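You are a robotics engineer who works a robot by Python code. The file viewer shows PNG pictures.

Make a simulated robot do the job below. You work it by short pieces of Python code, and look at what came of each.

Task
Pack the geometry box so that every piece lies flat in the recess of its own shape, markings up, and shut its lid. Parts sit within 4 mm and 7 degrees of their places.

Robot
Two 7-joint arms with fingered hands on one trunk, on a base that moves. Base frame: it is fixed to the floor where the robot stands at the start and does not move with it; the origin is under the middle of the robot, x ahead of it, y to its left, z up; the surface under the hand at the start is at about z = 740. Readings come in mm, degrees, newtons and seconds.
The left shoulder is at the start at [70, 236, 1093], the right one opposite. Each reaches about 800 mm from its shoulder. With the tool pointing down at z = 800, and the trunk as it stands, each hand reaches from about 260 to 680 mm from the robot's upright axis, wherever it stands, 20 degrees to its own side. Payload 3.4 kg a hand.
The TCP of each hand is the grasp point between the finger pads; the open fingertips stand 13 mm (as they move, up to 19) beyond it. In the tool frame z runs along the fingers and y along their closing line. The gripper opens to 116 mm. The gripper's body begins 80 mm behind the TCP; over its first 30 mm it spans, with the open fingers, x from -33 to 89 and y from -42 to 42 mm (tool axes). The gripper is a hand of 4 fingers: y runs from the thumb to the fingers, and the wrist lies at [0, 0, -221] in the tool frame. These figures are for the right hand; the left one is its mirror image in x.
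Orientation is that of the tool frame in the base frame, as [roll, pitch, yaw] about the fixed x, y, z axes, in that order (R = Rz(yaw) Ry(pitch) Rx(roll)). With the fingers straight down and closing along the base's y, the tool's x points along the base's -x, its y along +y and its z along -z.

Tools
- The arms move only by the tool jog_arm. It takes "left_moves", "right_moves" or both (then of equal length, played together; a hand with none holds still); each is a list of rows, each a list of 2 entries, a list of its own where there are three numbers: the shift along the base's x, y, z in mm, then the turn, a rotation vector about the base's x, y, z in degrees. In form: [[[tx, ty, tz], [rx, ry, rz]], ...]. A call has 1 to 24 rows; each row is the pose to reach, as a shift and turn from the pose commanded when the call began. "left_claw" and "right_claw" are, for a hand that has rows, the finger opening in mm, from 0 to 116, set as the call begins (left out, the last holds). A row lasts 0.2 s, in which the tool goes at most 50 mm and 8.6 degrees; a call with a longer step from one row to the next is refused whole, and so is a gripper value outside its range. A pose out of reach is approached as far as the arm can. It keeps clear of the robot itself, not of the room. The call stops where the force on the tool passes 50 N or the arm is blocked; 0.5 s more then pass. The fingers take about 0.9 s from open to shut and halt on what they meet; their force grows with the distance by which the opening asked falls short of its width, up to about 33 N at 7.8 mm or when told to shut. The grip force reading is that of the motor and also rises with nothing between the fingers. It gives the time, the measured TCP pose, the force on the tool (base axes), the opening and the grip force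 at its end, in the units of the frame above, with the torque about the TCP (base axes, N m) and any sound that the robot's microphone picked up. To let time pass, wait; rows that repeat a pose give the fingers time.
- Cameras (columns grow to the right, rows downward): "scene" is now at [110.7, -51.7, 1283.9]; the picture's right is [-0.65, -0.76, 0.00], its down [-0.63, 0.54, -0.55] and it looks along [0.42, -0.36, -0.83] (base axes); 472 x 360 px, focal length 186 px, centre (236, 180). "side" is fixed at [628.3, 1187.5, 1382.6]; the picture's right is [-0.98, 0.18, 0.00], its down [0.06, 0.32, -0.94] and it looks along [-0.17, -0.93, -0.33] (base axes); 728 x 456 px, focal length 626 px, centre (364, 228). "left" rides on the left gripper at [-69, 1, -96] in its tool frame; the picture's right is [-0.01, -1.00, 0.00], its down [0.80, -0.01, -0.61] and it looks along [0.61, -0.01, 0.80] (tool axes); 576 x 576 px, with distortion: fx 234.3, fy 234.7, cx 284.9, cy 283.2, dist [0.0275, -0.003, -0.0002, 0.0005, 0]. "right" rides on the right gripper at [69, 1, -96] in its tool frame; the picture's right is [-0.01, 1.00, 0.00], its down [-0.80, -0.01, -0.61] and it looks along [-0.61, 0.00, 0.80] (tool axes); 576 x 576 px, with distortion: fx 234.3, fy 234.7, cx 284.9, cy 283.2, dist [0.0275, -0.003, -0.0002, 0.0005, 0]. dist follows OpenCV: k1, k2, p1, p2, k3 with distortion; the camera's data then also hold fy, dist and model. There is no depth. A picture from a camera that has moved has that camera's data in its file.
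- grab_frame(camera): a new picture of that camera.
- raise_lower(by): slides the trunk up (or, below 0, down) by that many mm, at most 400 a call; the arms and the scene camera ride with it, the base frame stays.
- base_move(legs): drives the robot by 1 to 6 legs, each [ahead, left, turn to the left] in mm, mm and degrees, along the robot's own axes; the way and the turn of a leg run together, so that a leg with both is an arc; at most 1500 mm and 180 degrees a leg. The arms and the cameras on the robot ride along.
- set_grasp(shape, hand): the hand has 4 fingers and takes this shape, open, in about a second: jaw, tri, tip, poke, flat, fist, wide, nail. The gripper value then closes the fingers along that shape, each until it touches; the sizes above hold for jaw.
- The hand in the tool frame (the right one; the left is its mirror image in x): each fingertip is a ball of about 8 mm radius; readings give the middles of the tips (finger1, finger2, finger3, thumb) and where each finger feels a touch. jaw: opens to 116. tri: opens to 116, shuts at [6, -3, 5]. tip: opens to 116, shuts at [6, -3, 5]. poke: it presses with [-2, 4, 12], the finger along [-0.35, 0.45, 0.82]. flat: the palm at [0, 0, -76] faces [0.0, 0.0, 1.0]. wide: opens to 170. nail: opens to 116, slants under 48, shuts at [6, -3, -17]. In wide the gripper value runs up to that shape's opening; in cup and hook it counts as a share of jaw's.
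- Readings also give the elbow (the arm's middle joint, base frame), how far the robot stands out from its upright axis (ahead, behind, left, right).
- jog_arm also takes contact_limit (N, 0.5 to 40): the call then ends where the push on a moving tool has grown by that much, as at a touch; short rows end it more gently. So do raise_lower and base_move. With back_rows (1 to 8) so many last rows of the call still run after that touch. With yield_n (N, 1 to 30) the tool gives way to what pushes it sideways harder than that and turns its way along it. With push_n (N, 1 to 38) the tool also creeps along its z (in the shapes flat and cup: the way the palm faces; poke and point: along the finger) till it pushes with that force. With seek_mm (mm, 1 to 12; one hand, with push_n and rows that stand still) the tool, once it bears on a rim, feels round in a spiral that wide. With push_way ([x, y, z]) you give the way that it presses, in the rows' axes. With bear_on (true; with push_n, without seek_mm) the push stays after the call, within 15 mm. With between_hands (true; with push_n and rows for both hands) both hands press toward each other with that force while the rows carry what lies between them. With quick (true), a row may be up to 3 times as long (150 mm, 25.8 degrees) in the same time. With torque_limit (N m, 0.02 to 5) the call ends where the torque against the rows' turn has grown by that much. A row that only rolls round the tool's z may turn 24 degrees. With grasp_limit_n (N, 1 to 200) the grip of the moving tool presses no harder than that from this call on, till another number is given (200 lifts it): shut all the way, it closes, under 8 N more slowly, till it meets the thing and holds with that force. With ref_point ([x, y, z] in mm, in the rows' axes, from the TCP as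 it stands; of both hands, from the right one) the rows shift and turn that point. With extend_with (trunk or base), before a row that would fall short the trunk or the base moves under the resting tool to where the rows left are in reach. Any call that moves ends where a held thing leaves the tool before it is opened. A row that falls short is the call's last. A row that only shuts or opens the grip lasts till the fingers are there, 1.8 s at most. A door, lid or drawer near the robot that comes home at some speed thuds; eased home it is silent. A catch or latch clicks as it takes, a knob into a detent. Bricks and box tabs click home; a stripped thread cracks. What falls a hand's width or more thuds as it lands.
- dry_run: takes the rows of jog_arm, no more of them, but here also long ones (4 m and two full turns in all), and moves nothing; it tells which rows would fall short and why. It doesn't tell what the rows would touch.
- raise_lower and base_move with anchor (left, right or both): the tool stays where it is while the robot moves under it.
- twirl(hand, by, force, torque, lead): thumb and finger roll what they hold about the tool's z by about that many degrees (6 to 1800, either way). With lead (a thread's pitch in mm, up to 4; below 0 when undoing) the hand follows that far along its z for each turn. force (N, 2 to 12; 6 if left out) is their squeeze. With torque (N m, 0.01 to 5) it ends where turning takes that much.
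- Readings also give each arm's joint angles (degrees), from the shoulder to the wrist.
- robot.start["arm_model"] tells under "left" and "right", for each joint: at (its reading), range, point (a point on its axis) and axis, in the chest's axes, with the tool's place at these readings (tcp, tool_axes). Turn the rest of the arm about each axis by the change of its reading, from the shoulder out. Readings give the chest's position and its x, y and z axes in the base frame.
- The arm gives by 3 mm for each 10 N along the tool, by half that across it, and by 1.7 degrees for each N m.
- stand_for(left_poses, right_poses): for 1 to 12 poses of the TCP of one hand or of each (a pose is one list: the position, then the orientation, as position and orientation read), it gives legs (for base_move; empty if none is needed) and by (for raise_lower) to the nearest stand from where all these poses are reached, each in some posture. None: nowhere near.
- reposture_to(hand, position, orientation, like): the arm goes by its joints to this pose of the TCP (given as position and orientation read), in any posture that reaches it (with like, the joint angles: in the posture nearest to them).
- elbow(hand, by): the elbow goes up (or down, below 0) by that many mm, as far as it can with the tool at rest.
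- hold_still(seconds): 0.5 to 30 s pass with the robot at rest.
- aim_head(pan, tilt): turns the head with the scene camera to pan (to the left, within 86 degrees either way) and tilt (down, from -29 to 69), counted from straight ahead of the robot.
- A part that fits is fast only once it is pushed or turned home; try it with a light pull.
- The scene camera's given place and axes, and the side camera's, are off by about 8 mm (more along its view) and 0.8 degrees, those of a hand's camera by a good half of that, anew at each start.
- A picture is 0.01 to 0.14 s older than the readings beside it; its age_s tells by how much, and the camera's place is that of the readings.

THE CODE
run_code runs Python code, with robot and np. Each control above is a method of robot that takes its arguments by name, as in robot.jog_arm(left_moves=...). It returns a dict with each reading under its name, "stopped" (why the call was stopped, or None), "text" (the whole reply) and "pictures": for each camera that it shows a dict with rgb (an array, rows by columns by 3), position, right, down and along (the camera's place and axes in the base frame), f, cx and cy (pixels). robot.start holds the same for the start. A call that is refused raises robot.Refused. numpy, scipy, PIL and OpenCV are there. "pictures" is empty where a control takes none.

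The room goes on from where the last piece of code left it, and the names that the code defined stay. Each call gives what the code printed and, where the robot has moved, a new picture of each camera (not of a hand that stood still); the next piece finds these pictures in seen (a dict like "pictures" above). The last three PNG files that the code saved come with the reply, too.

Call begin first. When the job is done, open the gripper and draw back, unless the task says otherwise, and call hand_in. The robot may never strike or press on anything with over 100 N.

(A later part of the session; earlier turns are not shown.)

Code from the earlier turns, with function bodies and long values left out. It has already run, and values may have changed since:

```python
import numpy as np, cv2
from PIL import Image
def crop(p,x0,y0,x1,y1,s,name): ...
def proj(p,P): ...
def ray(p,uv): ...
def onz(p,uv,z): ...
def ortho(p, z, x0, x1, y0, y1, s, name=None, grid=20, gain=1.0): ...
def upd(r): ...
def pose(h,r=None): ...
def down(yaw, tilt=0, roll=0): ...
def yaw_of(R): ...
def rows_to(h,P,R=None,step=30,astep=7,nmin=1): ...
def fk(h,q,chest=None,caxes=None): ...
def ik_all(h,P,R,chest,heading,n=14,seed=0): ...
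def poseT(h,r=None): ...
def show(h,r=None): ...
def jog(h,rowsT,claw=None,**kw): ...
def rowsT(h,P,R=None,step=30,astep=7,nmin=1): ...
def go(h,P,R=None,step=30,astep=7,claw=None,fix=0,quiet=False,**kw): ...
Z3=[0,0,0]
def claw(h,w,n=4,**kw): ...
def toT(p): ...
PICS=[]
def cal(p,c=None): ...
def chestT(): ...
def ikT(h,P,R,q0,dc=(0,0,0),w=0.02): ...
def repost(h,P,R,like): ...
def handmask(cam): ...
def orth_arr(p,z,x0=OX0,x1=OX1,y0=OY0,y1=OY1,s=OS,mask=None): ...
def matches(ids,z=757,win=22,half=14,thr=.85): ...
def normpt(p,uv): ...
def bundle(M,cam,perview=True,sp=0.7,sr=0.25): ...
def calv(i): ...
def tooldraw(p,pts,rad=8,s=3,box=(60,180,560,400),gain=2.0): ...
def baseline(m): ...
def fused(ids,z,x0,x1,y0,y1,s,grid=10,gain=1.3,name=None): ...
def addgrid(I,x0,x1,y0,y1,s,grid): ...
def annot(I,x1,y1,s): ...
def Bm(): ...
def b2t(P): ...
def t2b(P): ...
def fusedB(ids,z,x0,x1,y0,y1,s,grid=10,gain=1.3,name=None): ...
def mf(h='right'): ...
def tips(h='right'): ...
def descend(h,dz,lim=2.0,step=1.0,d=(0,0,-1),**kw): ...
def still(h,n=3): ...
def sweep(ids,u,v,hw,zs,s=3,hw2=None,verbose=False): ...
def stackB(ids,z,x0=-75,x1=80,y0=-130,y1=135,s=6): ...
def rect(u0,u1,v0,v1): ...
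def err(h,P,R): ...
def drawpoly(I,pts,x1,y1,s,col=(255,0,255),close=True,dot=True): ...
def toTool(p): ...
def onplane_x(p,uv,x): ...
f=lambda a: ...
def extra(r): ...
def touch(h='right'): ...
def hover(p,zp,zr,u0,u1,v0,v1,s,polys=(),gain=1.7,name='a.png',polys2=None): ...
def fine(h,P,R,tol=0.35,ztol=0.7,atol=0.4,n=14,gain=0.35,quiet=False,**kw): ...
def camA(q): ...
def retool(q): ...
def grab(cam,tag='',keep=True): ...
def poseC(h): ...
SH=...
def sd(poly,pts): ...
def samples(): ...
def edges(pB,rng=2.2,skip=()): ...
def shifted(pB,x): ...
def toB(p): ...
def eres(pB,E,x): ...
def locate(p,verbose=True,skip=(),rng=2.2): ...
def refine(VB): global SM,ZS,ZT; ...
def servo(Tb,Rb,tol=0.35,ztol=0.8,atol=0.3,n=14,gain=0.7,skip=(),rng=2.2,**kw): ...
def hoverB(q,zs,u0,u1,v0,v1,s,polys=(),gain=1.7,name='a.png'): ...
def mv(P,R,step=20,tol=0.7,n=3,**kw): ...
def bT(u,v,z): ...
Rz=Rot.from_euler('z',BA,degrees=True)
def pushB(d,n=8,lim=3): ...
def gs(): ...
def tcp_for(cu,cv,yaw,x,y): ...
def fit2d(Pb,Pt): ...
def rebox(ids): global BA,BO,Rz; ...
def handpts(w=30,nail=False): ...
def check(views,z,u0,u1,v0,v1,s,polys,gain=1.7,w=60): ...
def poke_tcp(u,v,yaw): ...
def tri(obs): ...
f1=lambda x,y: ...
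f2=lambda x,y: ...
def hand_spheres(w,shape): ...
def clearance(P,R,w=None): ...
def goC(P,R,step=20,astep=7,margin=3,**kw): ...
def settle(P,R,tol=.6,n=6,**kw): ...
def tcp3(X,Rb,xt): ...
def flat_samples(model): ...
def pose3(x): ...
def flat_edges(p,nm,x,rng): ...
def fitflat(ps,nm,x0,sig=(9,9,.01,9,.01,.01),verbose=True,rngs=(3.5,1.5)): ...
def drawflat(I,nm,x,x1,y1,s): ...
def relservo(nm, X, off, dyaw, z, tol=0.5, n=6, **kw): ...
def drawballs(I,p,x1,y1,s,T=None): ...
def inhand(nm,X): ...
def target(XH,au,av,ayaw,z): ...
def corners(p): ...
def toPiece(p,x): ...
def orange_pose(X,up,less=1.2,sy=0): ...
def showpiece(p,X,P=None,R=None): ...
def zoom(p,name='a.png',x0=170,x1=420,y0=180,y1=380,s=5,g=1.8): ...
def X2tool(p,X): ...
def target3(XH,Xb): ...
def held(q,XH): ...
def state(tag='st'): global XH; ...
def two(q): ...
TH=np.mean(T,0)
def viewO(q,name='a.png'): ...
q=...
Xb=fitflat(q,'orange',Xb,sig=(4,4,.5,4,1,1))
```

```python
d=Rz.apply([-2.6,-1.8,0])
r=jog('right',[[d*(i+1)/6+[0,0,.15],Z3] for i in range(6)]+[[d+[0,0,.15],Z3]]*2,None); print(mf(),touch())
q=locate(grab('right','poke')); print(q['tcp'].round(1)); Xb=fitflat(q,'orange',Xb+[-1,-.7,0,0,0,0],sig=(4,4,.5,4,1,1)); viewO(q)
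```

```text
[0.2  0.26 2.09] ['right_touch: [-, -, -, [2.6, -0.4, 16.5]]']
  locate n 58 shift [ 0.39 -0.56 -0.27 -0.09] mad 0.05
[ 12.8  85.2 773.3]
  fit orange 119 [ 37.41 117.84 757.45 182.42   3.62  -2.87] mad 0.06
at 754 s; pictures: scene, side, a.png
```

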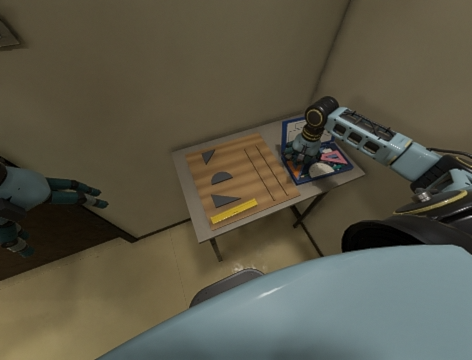

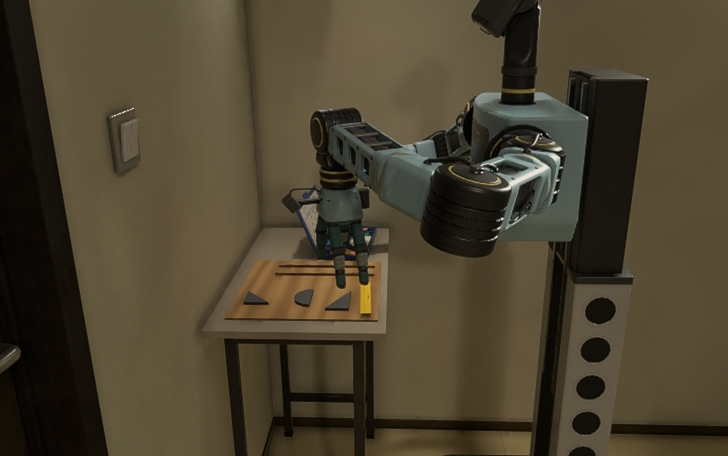

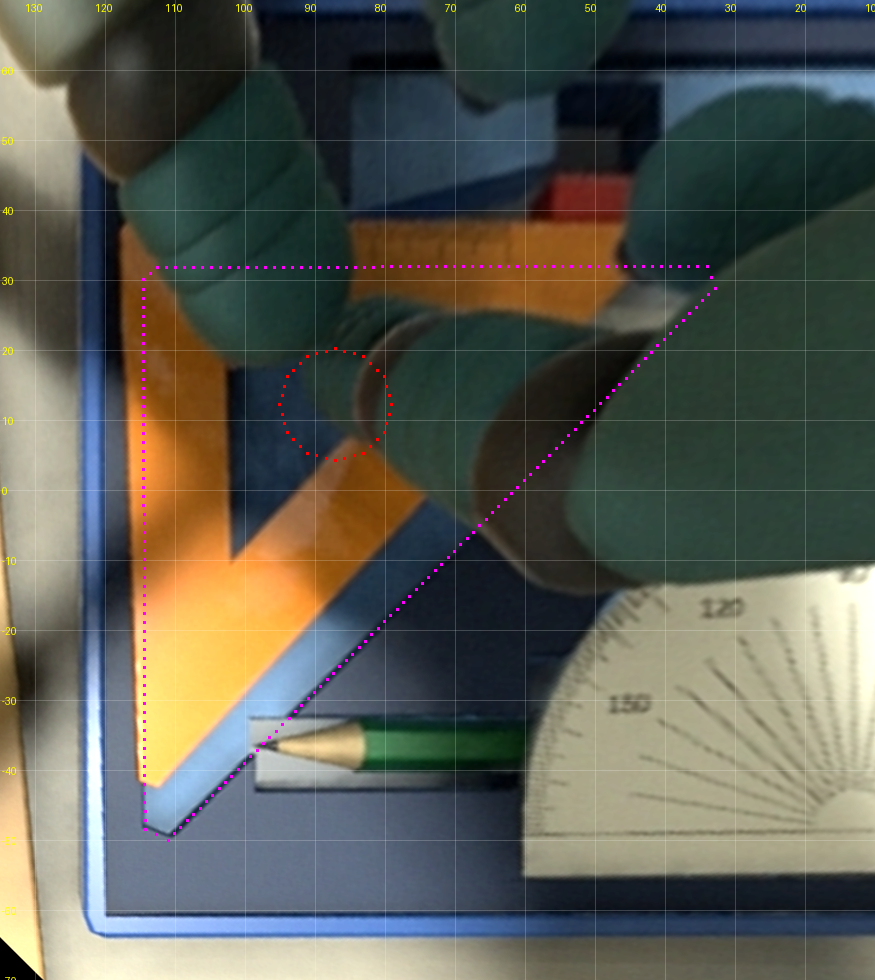

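```python
r=jog('right',[[[0,0,4*(i+1)],Z3] for i in range(4)],None)
NL=(2.3,-1.3)
Tb=np.r_[tcp_for(19,119.7,180,*NL),783]
r=mv(bT(*Tb),Rz*down(180),step=12,n=1)
Tb[2]=778.5
q=servo(Tb,down(180),tol=.4,ztol=1.0,atol=.6,n=8,contact_limit=2); print(tips()[3])
q=locate(grab('right','poke'));Xb=fitflat(q,'orange',Xb,sig=(4,4,.5,4,1,1))
zoom(PICS[-1],'b.png',g=2); viewO(q)
```

```text
at [ 491.8 -253.3  782.8] yaw 174.7 F [-0.22  0.11 -0.31] w 0.1 q [ 21  62 -29 102  64 -90 -60] ev -356 []
  servo 7 [[-0.4, 0.4, 0.2, 0.1], [0.7, -0.2, -0.2, 0.1], [0.6, -0.0, -0.1, 0.2], [0.7, -0.3, 0.4, 0.1], [-0.1, -0.2, -0.1, 0.1]] shift [ 0.29 -0.7   0.6  -0.1 ]
[ 0.4 -0.4  6.2]
  locate n 109 shift [ 0.26 -0.69  0.63 -0.1 ] mad 0.10
  fit orange 126 [ 38.02 117.73 757.38 181.92   3.59  -2.55] mad 0.05
at 764 s; pictures: scene, right, side, b.png, a.png
```

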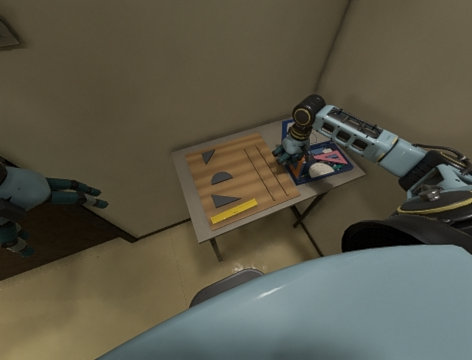

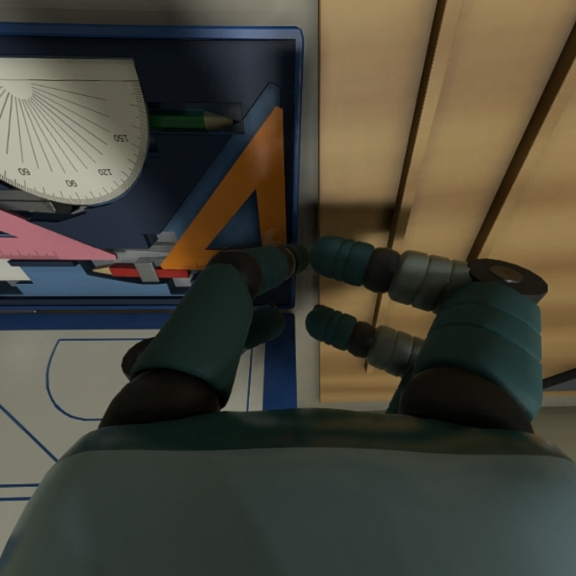

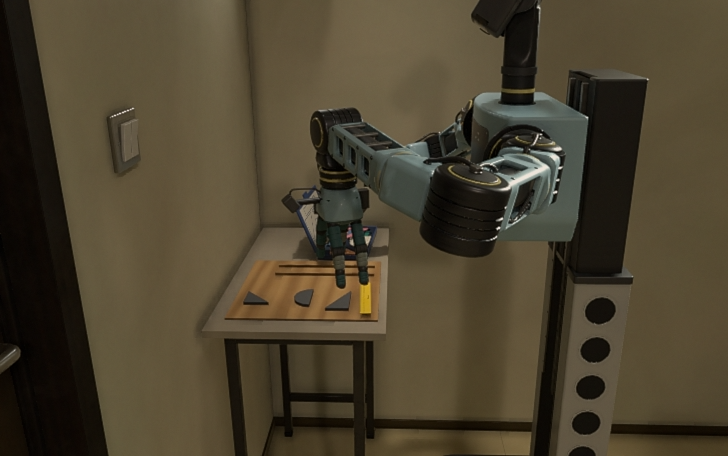

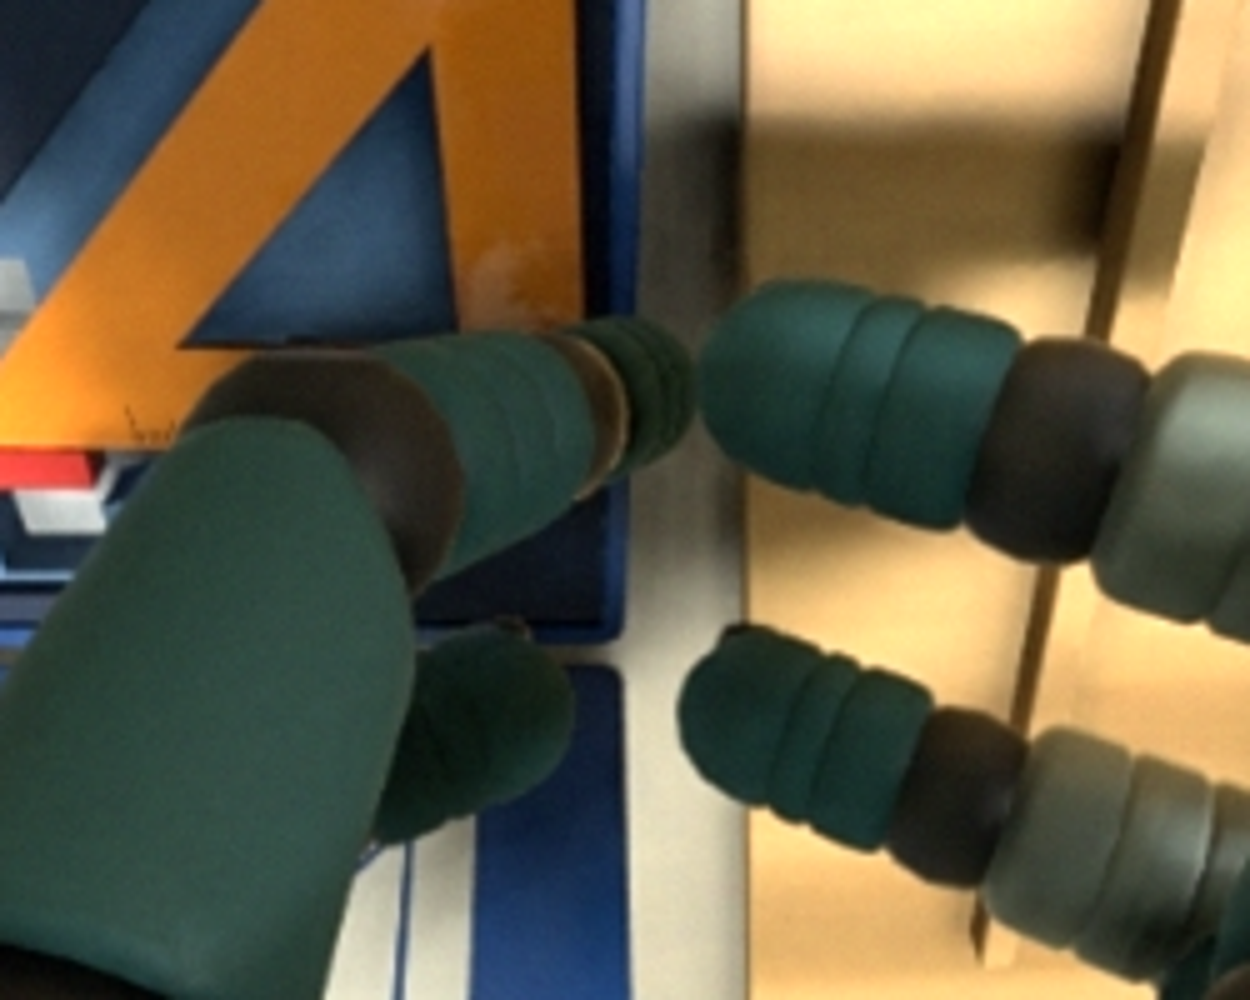

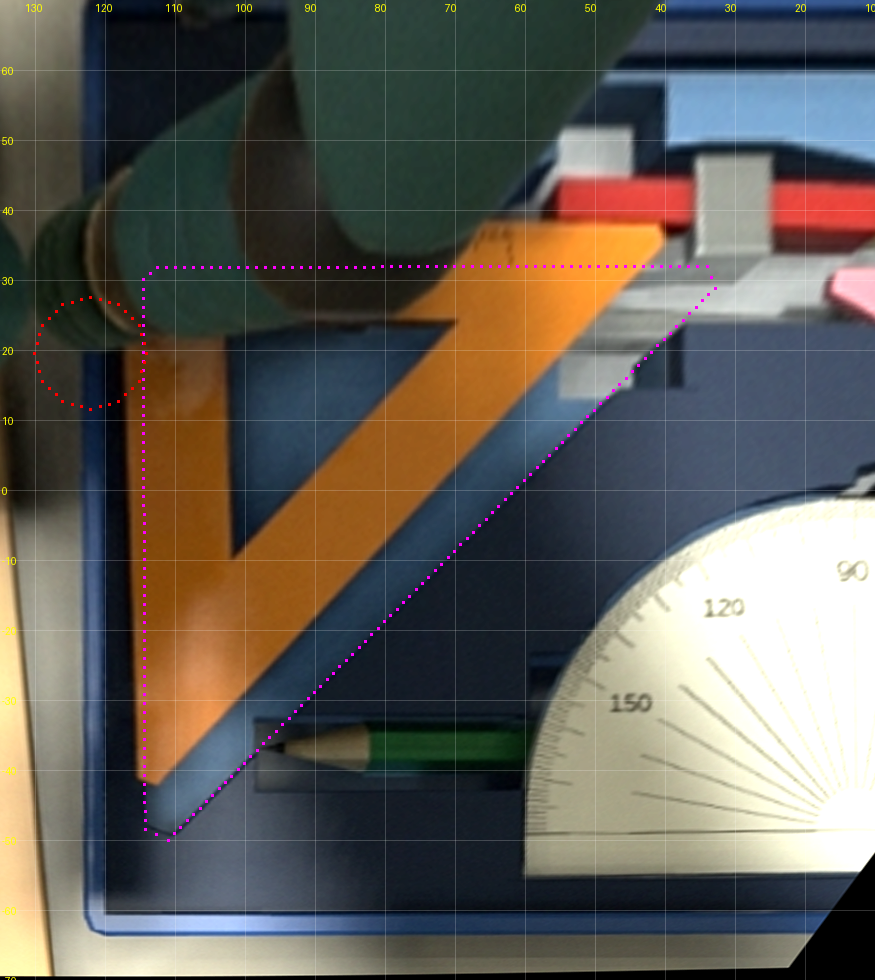

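```python
r=jog('right',[[Rz.apply([0,-.6,-.5]),Z3]]*3,None)
r=descend('right',7,1.6,step=.5); print(mf(),touch())
q=locate(grab('right','poke')); print(q['tcp'].round(1)); Xb=fitflat(q,'orange',Xb,sig=(4,4,.5,4,1,1))
d=Rz.apply([0,-2.5,0])
r=jog('right',[[d*(i+1)/6,Z3] for i in range(6)]+[[d,Z3]]*2,None); print(mf(),touch())
q=locate(grab('right','poke')); print(q['tcp'].round(1)); Xb=fitflat(q,'orange',Xb+[0,-.7,0,0,0,0],sig=(4,4,.5,4,1,1)); viewO(q)
```

```text
> stopped in row 14 (right hand): the force on the tool changed by as much as was asked; the commanded pose now lies on the row's line, as far along as the tool got
[-0.73  0.03 -0.4 ] []
  locate n 94 shift [ 0.84 -0.96 -0.55 -0.08] mad 0.09
[ 21.5 119.9 772.6]
  fit orange 114 [ 38.27 116.05 757.29 181.32   3.39  -2.5 ] mad 0.04
[ 0.26  0.12 -0.08] []
  locate n 91 shift [-0.47 -0.36 -1.   -0.1 ] mad 0.08
[ 21.7 118.  772.5]
  fit orange 115 [ 37.84 114.87 757.14 181.74   2.5   -4.2 ] mad 0.05
at 770 s; pictures: scene, right, side, a.png
```

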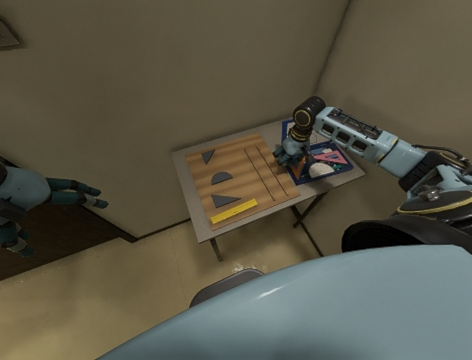

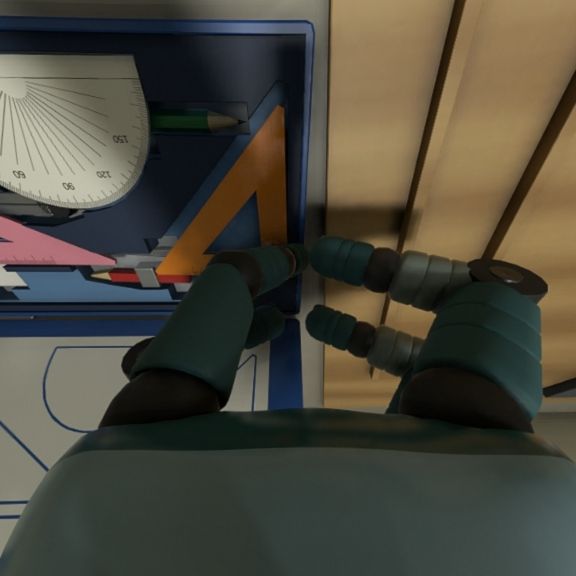

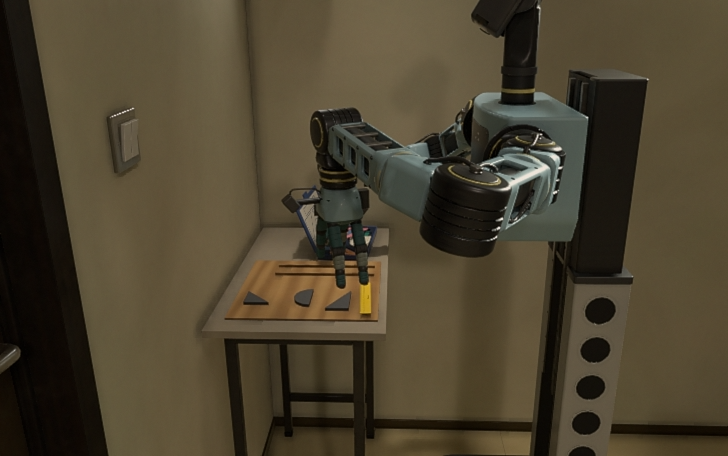

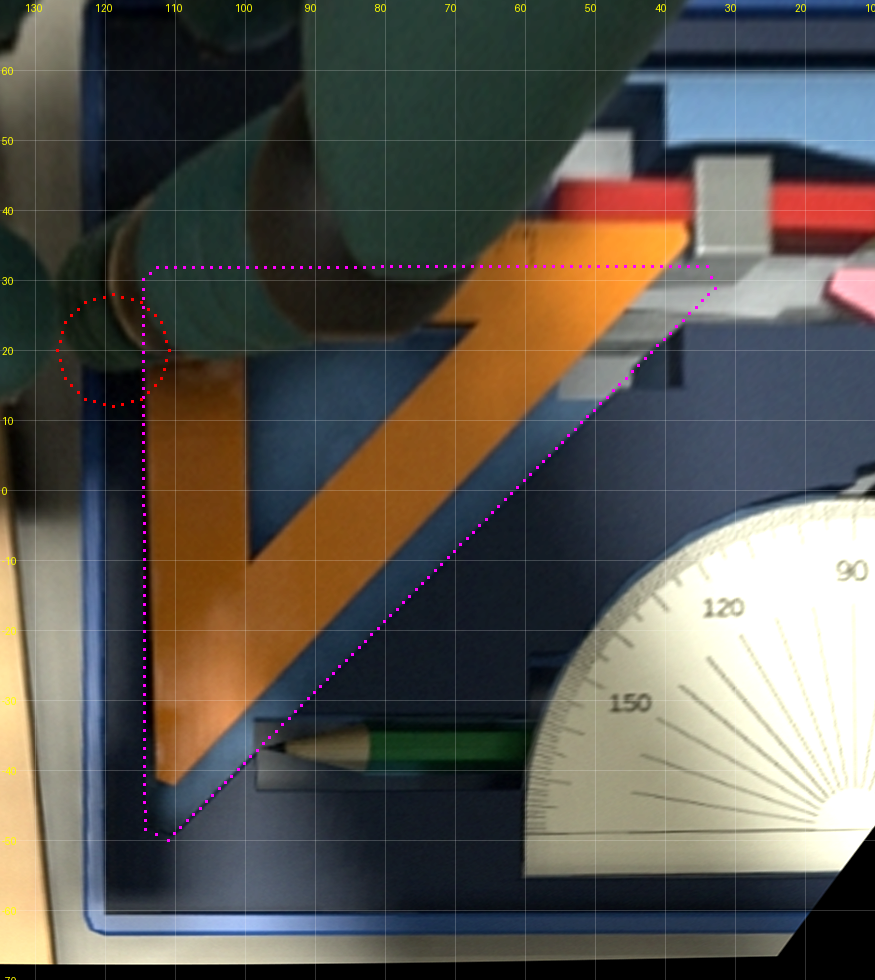

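```python
d=Rz.apply([0,-1.3,0])
r=jog('right',[[d*(i+1)/4,Z3] for i in range(4)]+[[d,Z3]]*2,None); print(mf(),touch())
q=locate(grab('right','poke')); print(q['tcp'].round(1)); Xb=fitflat(q,'orange',Xb+[0,-.7,0,0,0,0],sig=(4,4,.5,4,1,1)); viewO(q)
```

```text
[-0.49  0.13  0.21] []
  locate n 97 shift [ 0.95 -1.07  0.2  -0.1 ] mad 0.09
[ 20.7 117.6 773.3]
  fit orange 114 [ 37.98 114.79 756.79 181.7    2.52  -4.99] mad 0.05
at 771 s; pictures: scene, side, a.png
```

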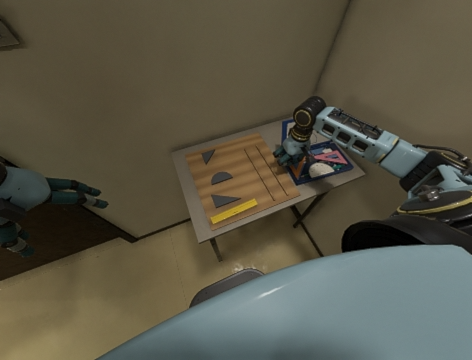

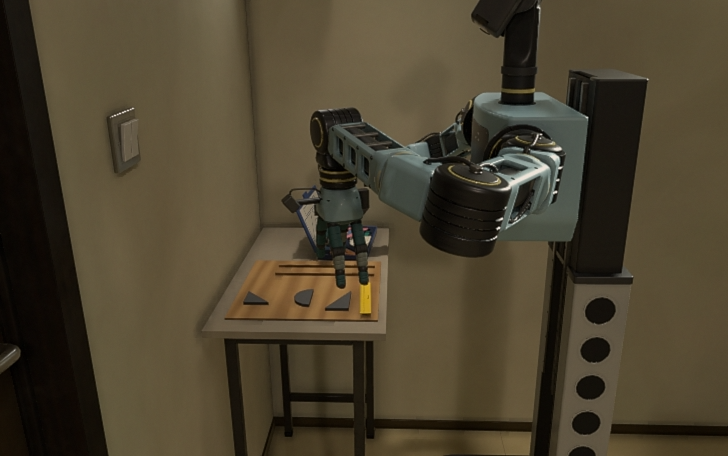

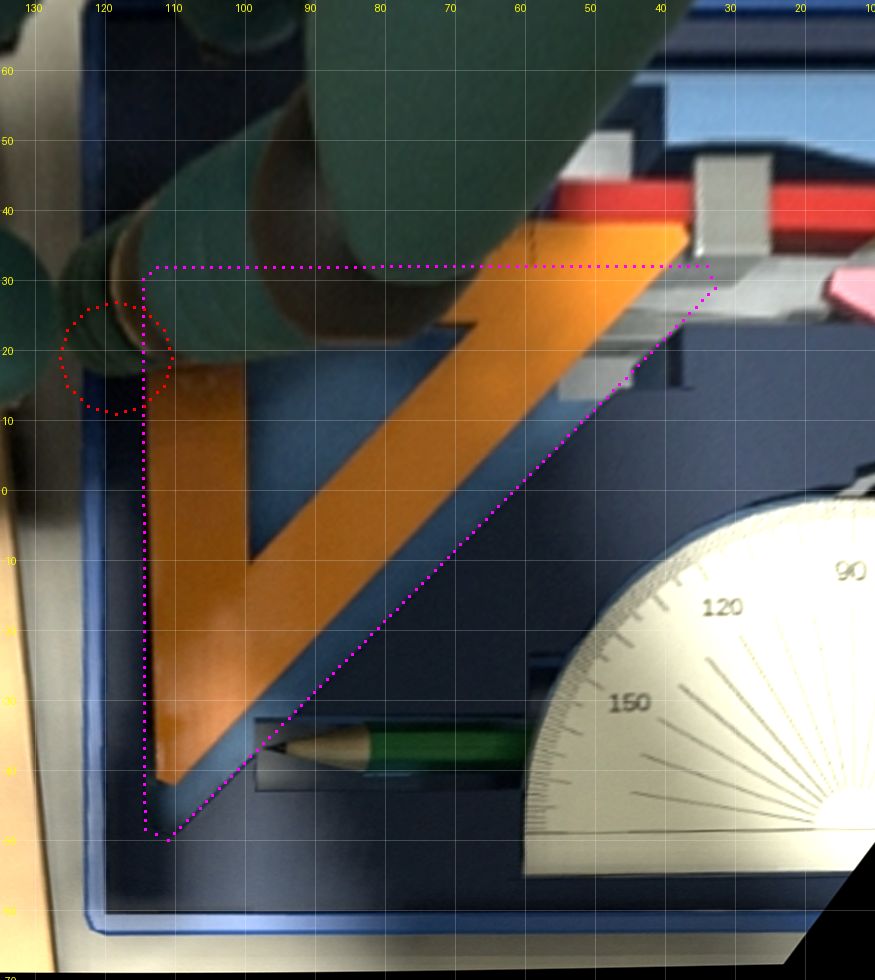

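```python
d=Rz.apply([0.5,-1.3,-.6])
r=jog('right',[[d*(i+1)/4,Z3] for i in range(4)]+[[d,Z3]]*2,None); print(mf(),touch())
q=locate(grab('right','poke')); print(q['tcp'].round(1)); Xb=fitflat(q,'orange',Xb+[0,-.5,0,0,0,0],sig=(4,4,.5,4,1,1)); viewO(q)
```

```text
[ 0.46  0.32 -0.08] []
  locate n 92 shift [ 0.46 -1.82 -0.34  0.01] mad 0.10
[ 22.5 115.  771.5]
  fit orange 118 [ 38.48 111.85 756.57 181.13   2.42  -5.39] mad 0.05
at 772 s; pictures: scene, side, a.png
```

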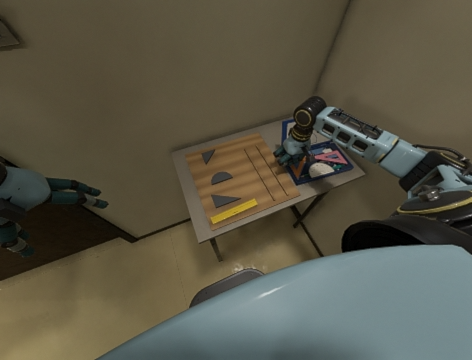

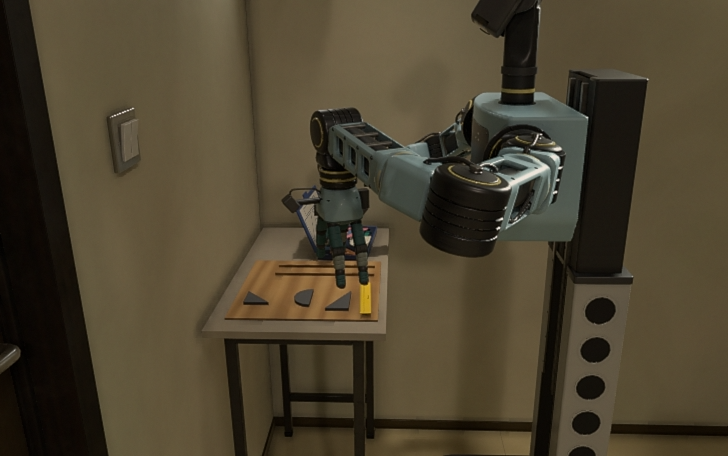

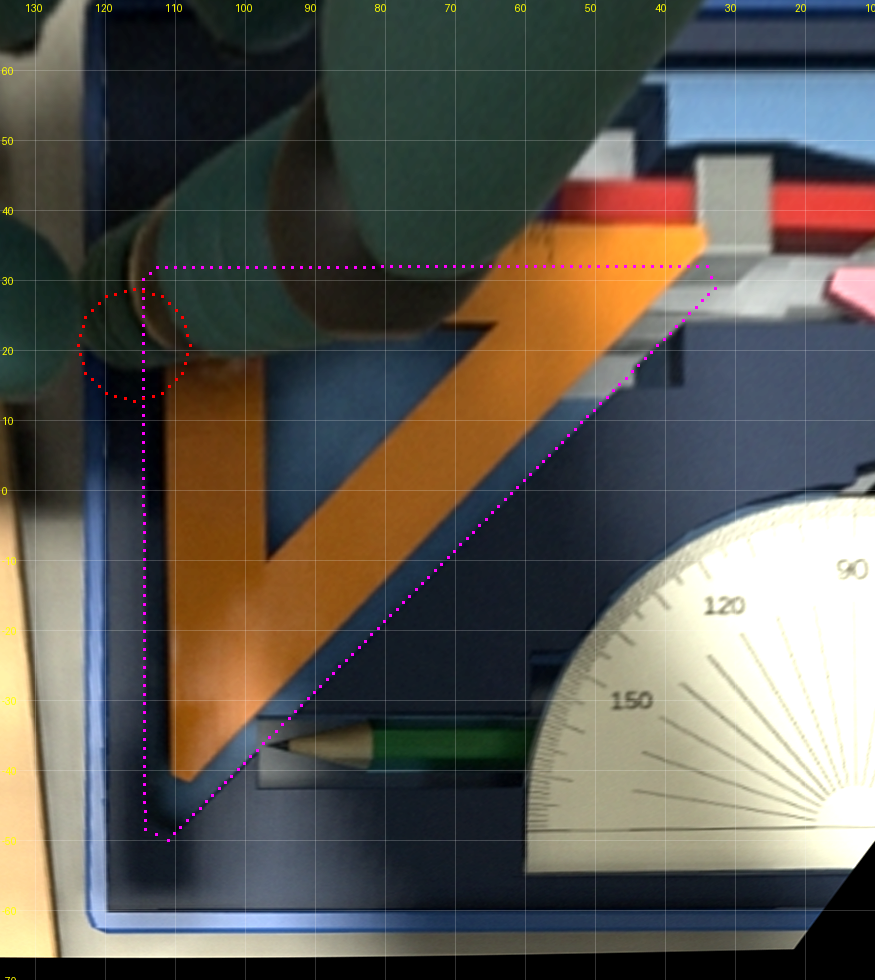

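```python
r=jog('right',[[Rz.apply([0,1,4*(i+1)]),Z3] for i in range(4)],None)
TH=np.array([.8,.2,6.1])
Tb=np.r_[poke_tcp(46,78,180),783]; print(clearance(bT(*Tb[:2],770),Rz*down(180)))
r=mv(bT(*Tb),Rz*down(180),step=12,n=1)
Tb[2]=776
q=servo(Tb,down(180),tol=.6,ztol=1.0,atol=.6,n=5,contact_limit=2)
r=descend('right',8,1.6,step=.5); print(mf(),touch())
q=locate(grab('right','poke')); print(q['tcp'].round(1)); Xb=fitflat(q,'orange',Xb,sig=(4,4,.5,4,1,1)); viewO(q)
```

```text
(np.float64(8.419155981823181), np.float64(166.0902991303618), np.float64(168.9193310202253))
at [ 513.5 -298.8  783.8] yaw 174.8 F [-0.17  0.05  0.2 ] w 0.1 q [ 25  62 -29  92  64 -90 -69] ev -356 []
  servo 3 [[0.7, 0.9, -7.3, 0.2], [-0.6, 1.1, -1.2, 0.2], [0.2, -0.3, -0.7, 0.2]] shift [ 0.   -1.36  0.5  -0.17]
[ 0.48 -0.3   1.9 ] ['right_touch: [-, -, -, [2.8, -1.9, 16.9]]']
  locate n 153 shift [ 0.35 -0.3  -0.89 -0.16] mad 0.09
[ 47.3  78.6 768.9]
  fit orange 75 [ 37.87 112.89 757.37 180.68   1.74  -4.87] mad 0.07
at 780 s; pictures: scene, right, side, a.png
```

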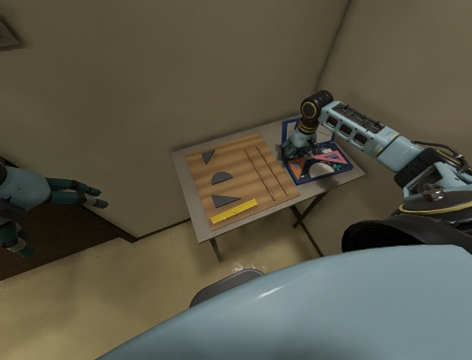

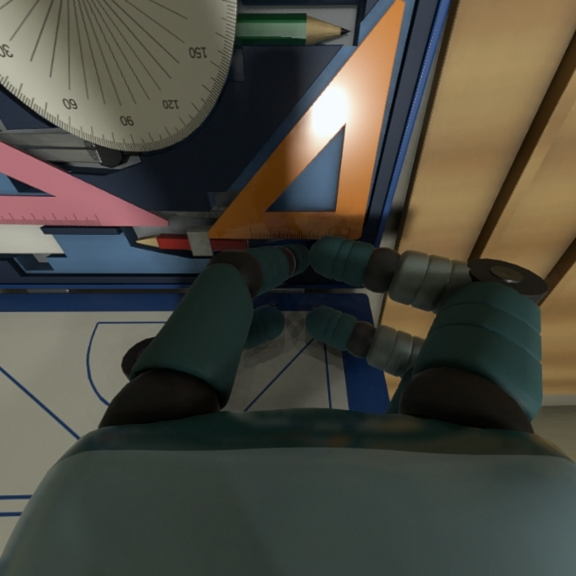

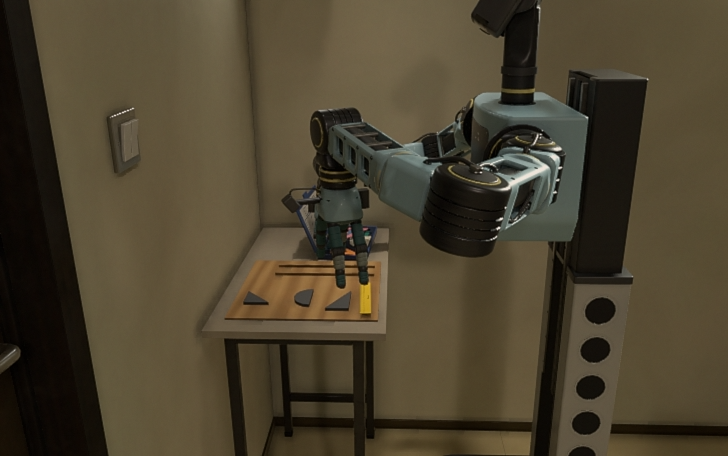

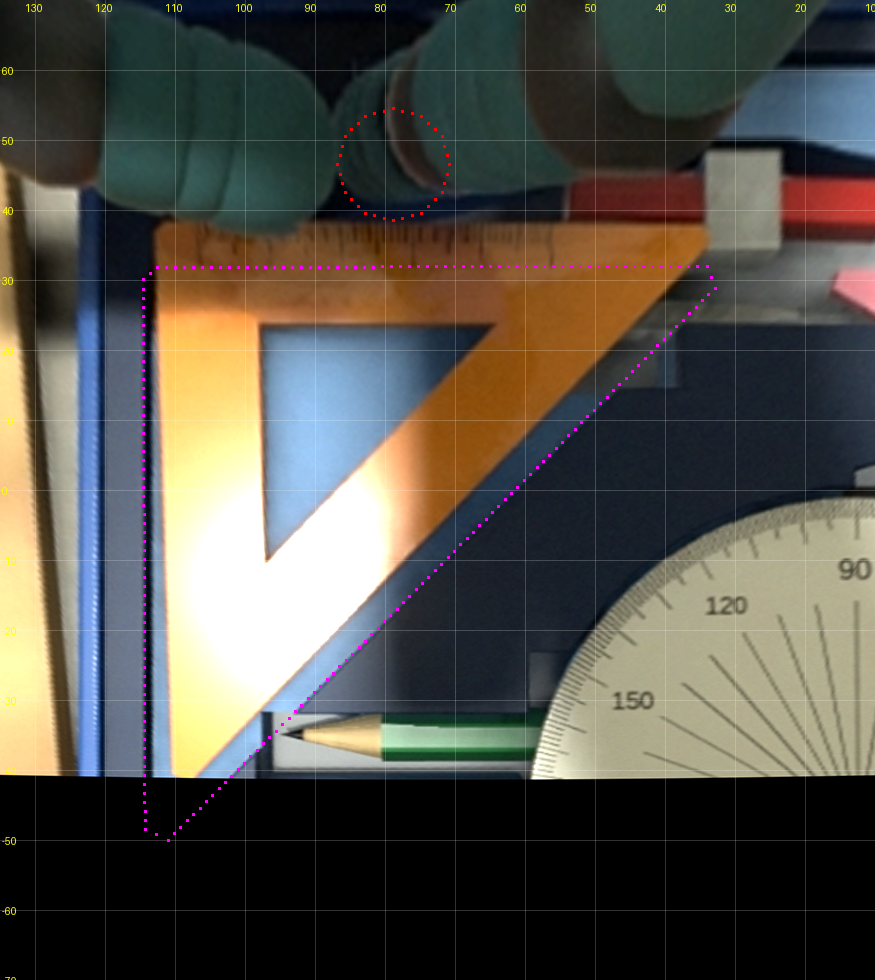

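```python
r=jog('right',[[[0,0,1.2],Z3]]*3,None)
for dd in ([-4,.3,0],[-3,.4,0],[-2,.4,0]):
    r=pushB(dd,8,2.0)
    q=locate(grab('right','poke'),False); print(q['tcp'].round(1),q['shift'].round(1)); Xb=fitflat(q,'orange',Xb+[dd[0]*.5,0,0,0,0,0],sig=(4,4,.5,4,1,1))
    if r['stopped'] or Xb[0]<32.5: break
viewO(q)
```

```text
push F [ 0.26 -0.25  0.3 ] []
[ 44.2  79.2 769.6] [-1.3 -0.7 -1.  -0.2]
  fit orange 80 [ 38.25 112.77 757.91 180.43   2.22  -4.56] mad 0.09
push F [ 0.42  0.41 -0.4 ] []
[ 41.2  79.  769.4] [ 0.5 -0.  -0.1 -0.2]
  fit orange 89 [ 34.92 113.02 758.18 181.5    2.84  -4.18] mad 0.07
push F [-0.54 -0.75 -0.1 ] []
[ 37.9  78.8 769.2] [ 0.3 -0.6  0.1 -0.2]
  fit orange 110 [ 33.22 113.4  755.84 180.94   2.12  -3.55] mad 0.17
at 787 s; pictures: scene, right, side, a.png
```

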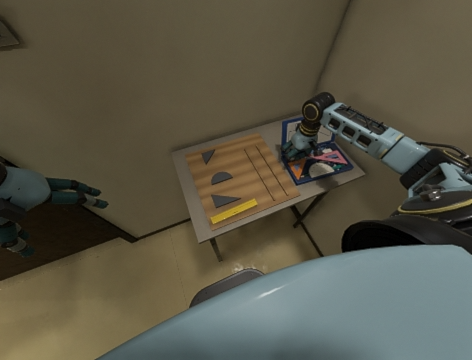

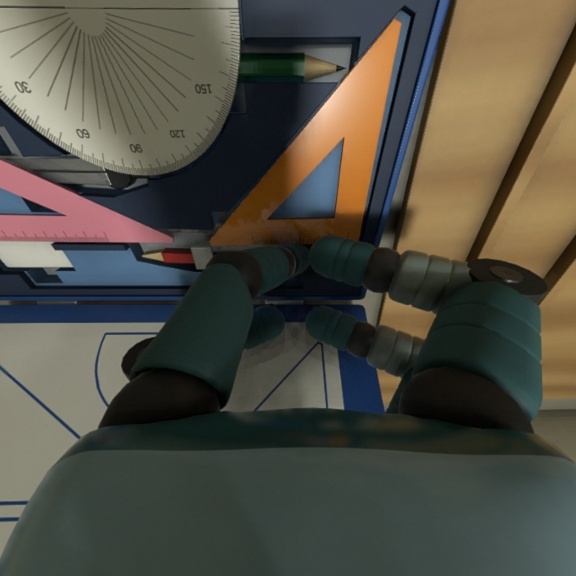

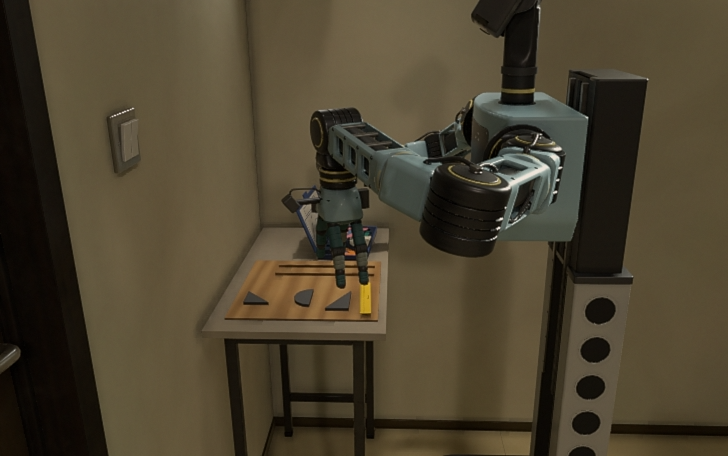

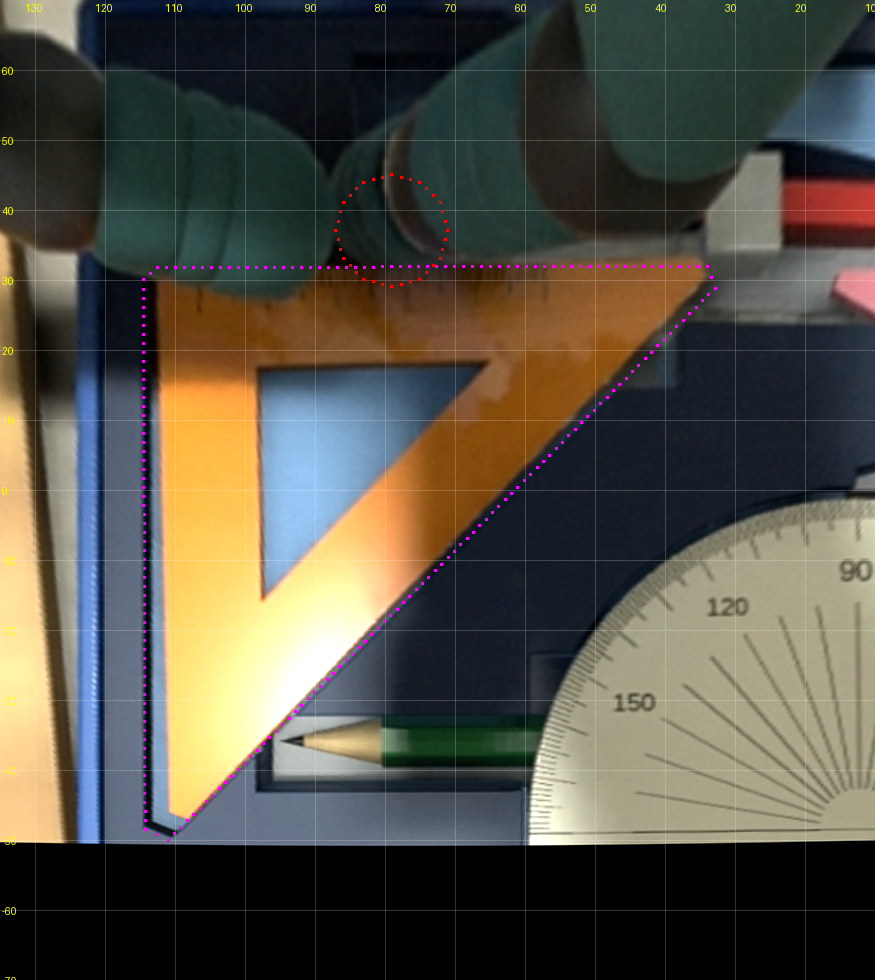

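```python
r=pushB([-1.7,.7,0],6,1.8)
q=locate(grab('right','poke'),False); print(q['tcp'].round(1),q['shift'].round(1)); Xb=fitflat(q,'orange',[31.5,113.3,755.7,180.3,0,0],sig=(4,4,.5,4,2,2))
viewO(q)
```

```text
push F [-0.08 -0.53 -0.4 ] []
[ 36.6  79.5 768.9] [-0.3 -0.9 -0.6 -0. ]
  fit orange 112 [ 33.31 112.96 754.03 181.3    1.46  -1.05] mad 0.08
at 788 s; pictures: scene, side, a.png
```

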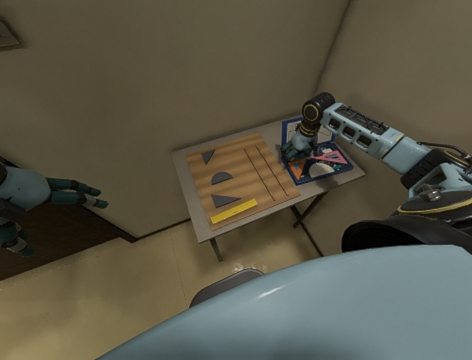

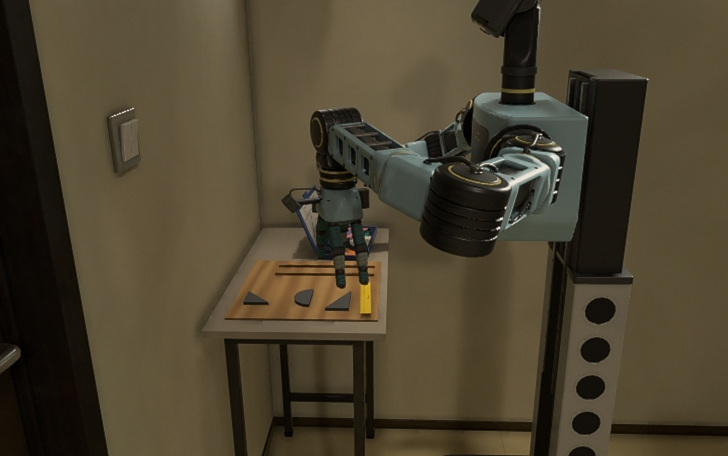

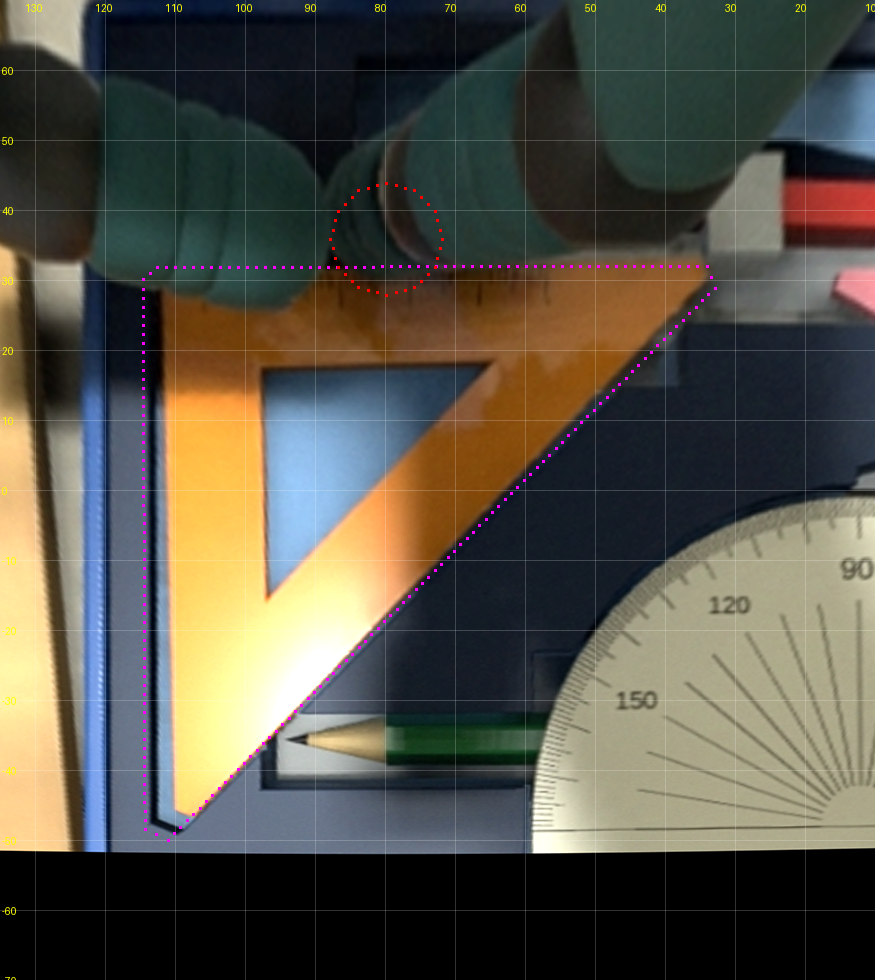

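```python
r=jog('right',[[Rz.apply([1,0,1.5]),Z3]]+[[Rz.apply([1-2*i,0,6*(i+1)]),Z3] for i in range(4)],None)
Q=[]
for P,yw in [((20,60,800),180),((-10,45,800),90)]:
    r=mv(bT(*P),Rz*down(yw),step=15,n=0)
    q=locate(grab('right','after')); Q.append(q); fitflat(q,'orange',[32,113,755.5,181,0,0],sig=(4,4,3,4,3,3))
    if yw==180: p180=PICS[-1]
out=[]
for qq in Q:
    I=ortho(qq,755.6,-70,70,10,135,6,None,10,1.8); drawpoly(I,SH['orange'],70,135,6); out.append(np.array(I))
Image.fromarray(np.hstack(out)).save('a.png')
```

```text
at [ 486.3 -315.2  799.9] yaw 174.7 F [-0.1  -0.02 -0.1 ] w 0.1 q [ 17  70 -24  98  71 -87 -68] ev -376 []
  locate n 125 shift [-0.78 -0.14  0.61 -0.02] mad 0.10
  fit orange 200 [ 33.1  113.84 753.43 183.07   3.93   4.7 ] mad 0.09
at [ 455.5 -326.3  801.5] yaw 84.8 F [0.  0.  0.1] w 0.1 q [  1  77 -12 104  75 -82  22] ev -385 []
  locate n 113 shift [-1.    0.33  0.46  0.08] mad 0.11
  fit orange 117 [ 33.64 111.1  749.08 181.31   0.35   1.55] mad 0.06
at 794 s; pictures: scene, right, side, a.png
```

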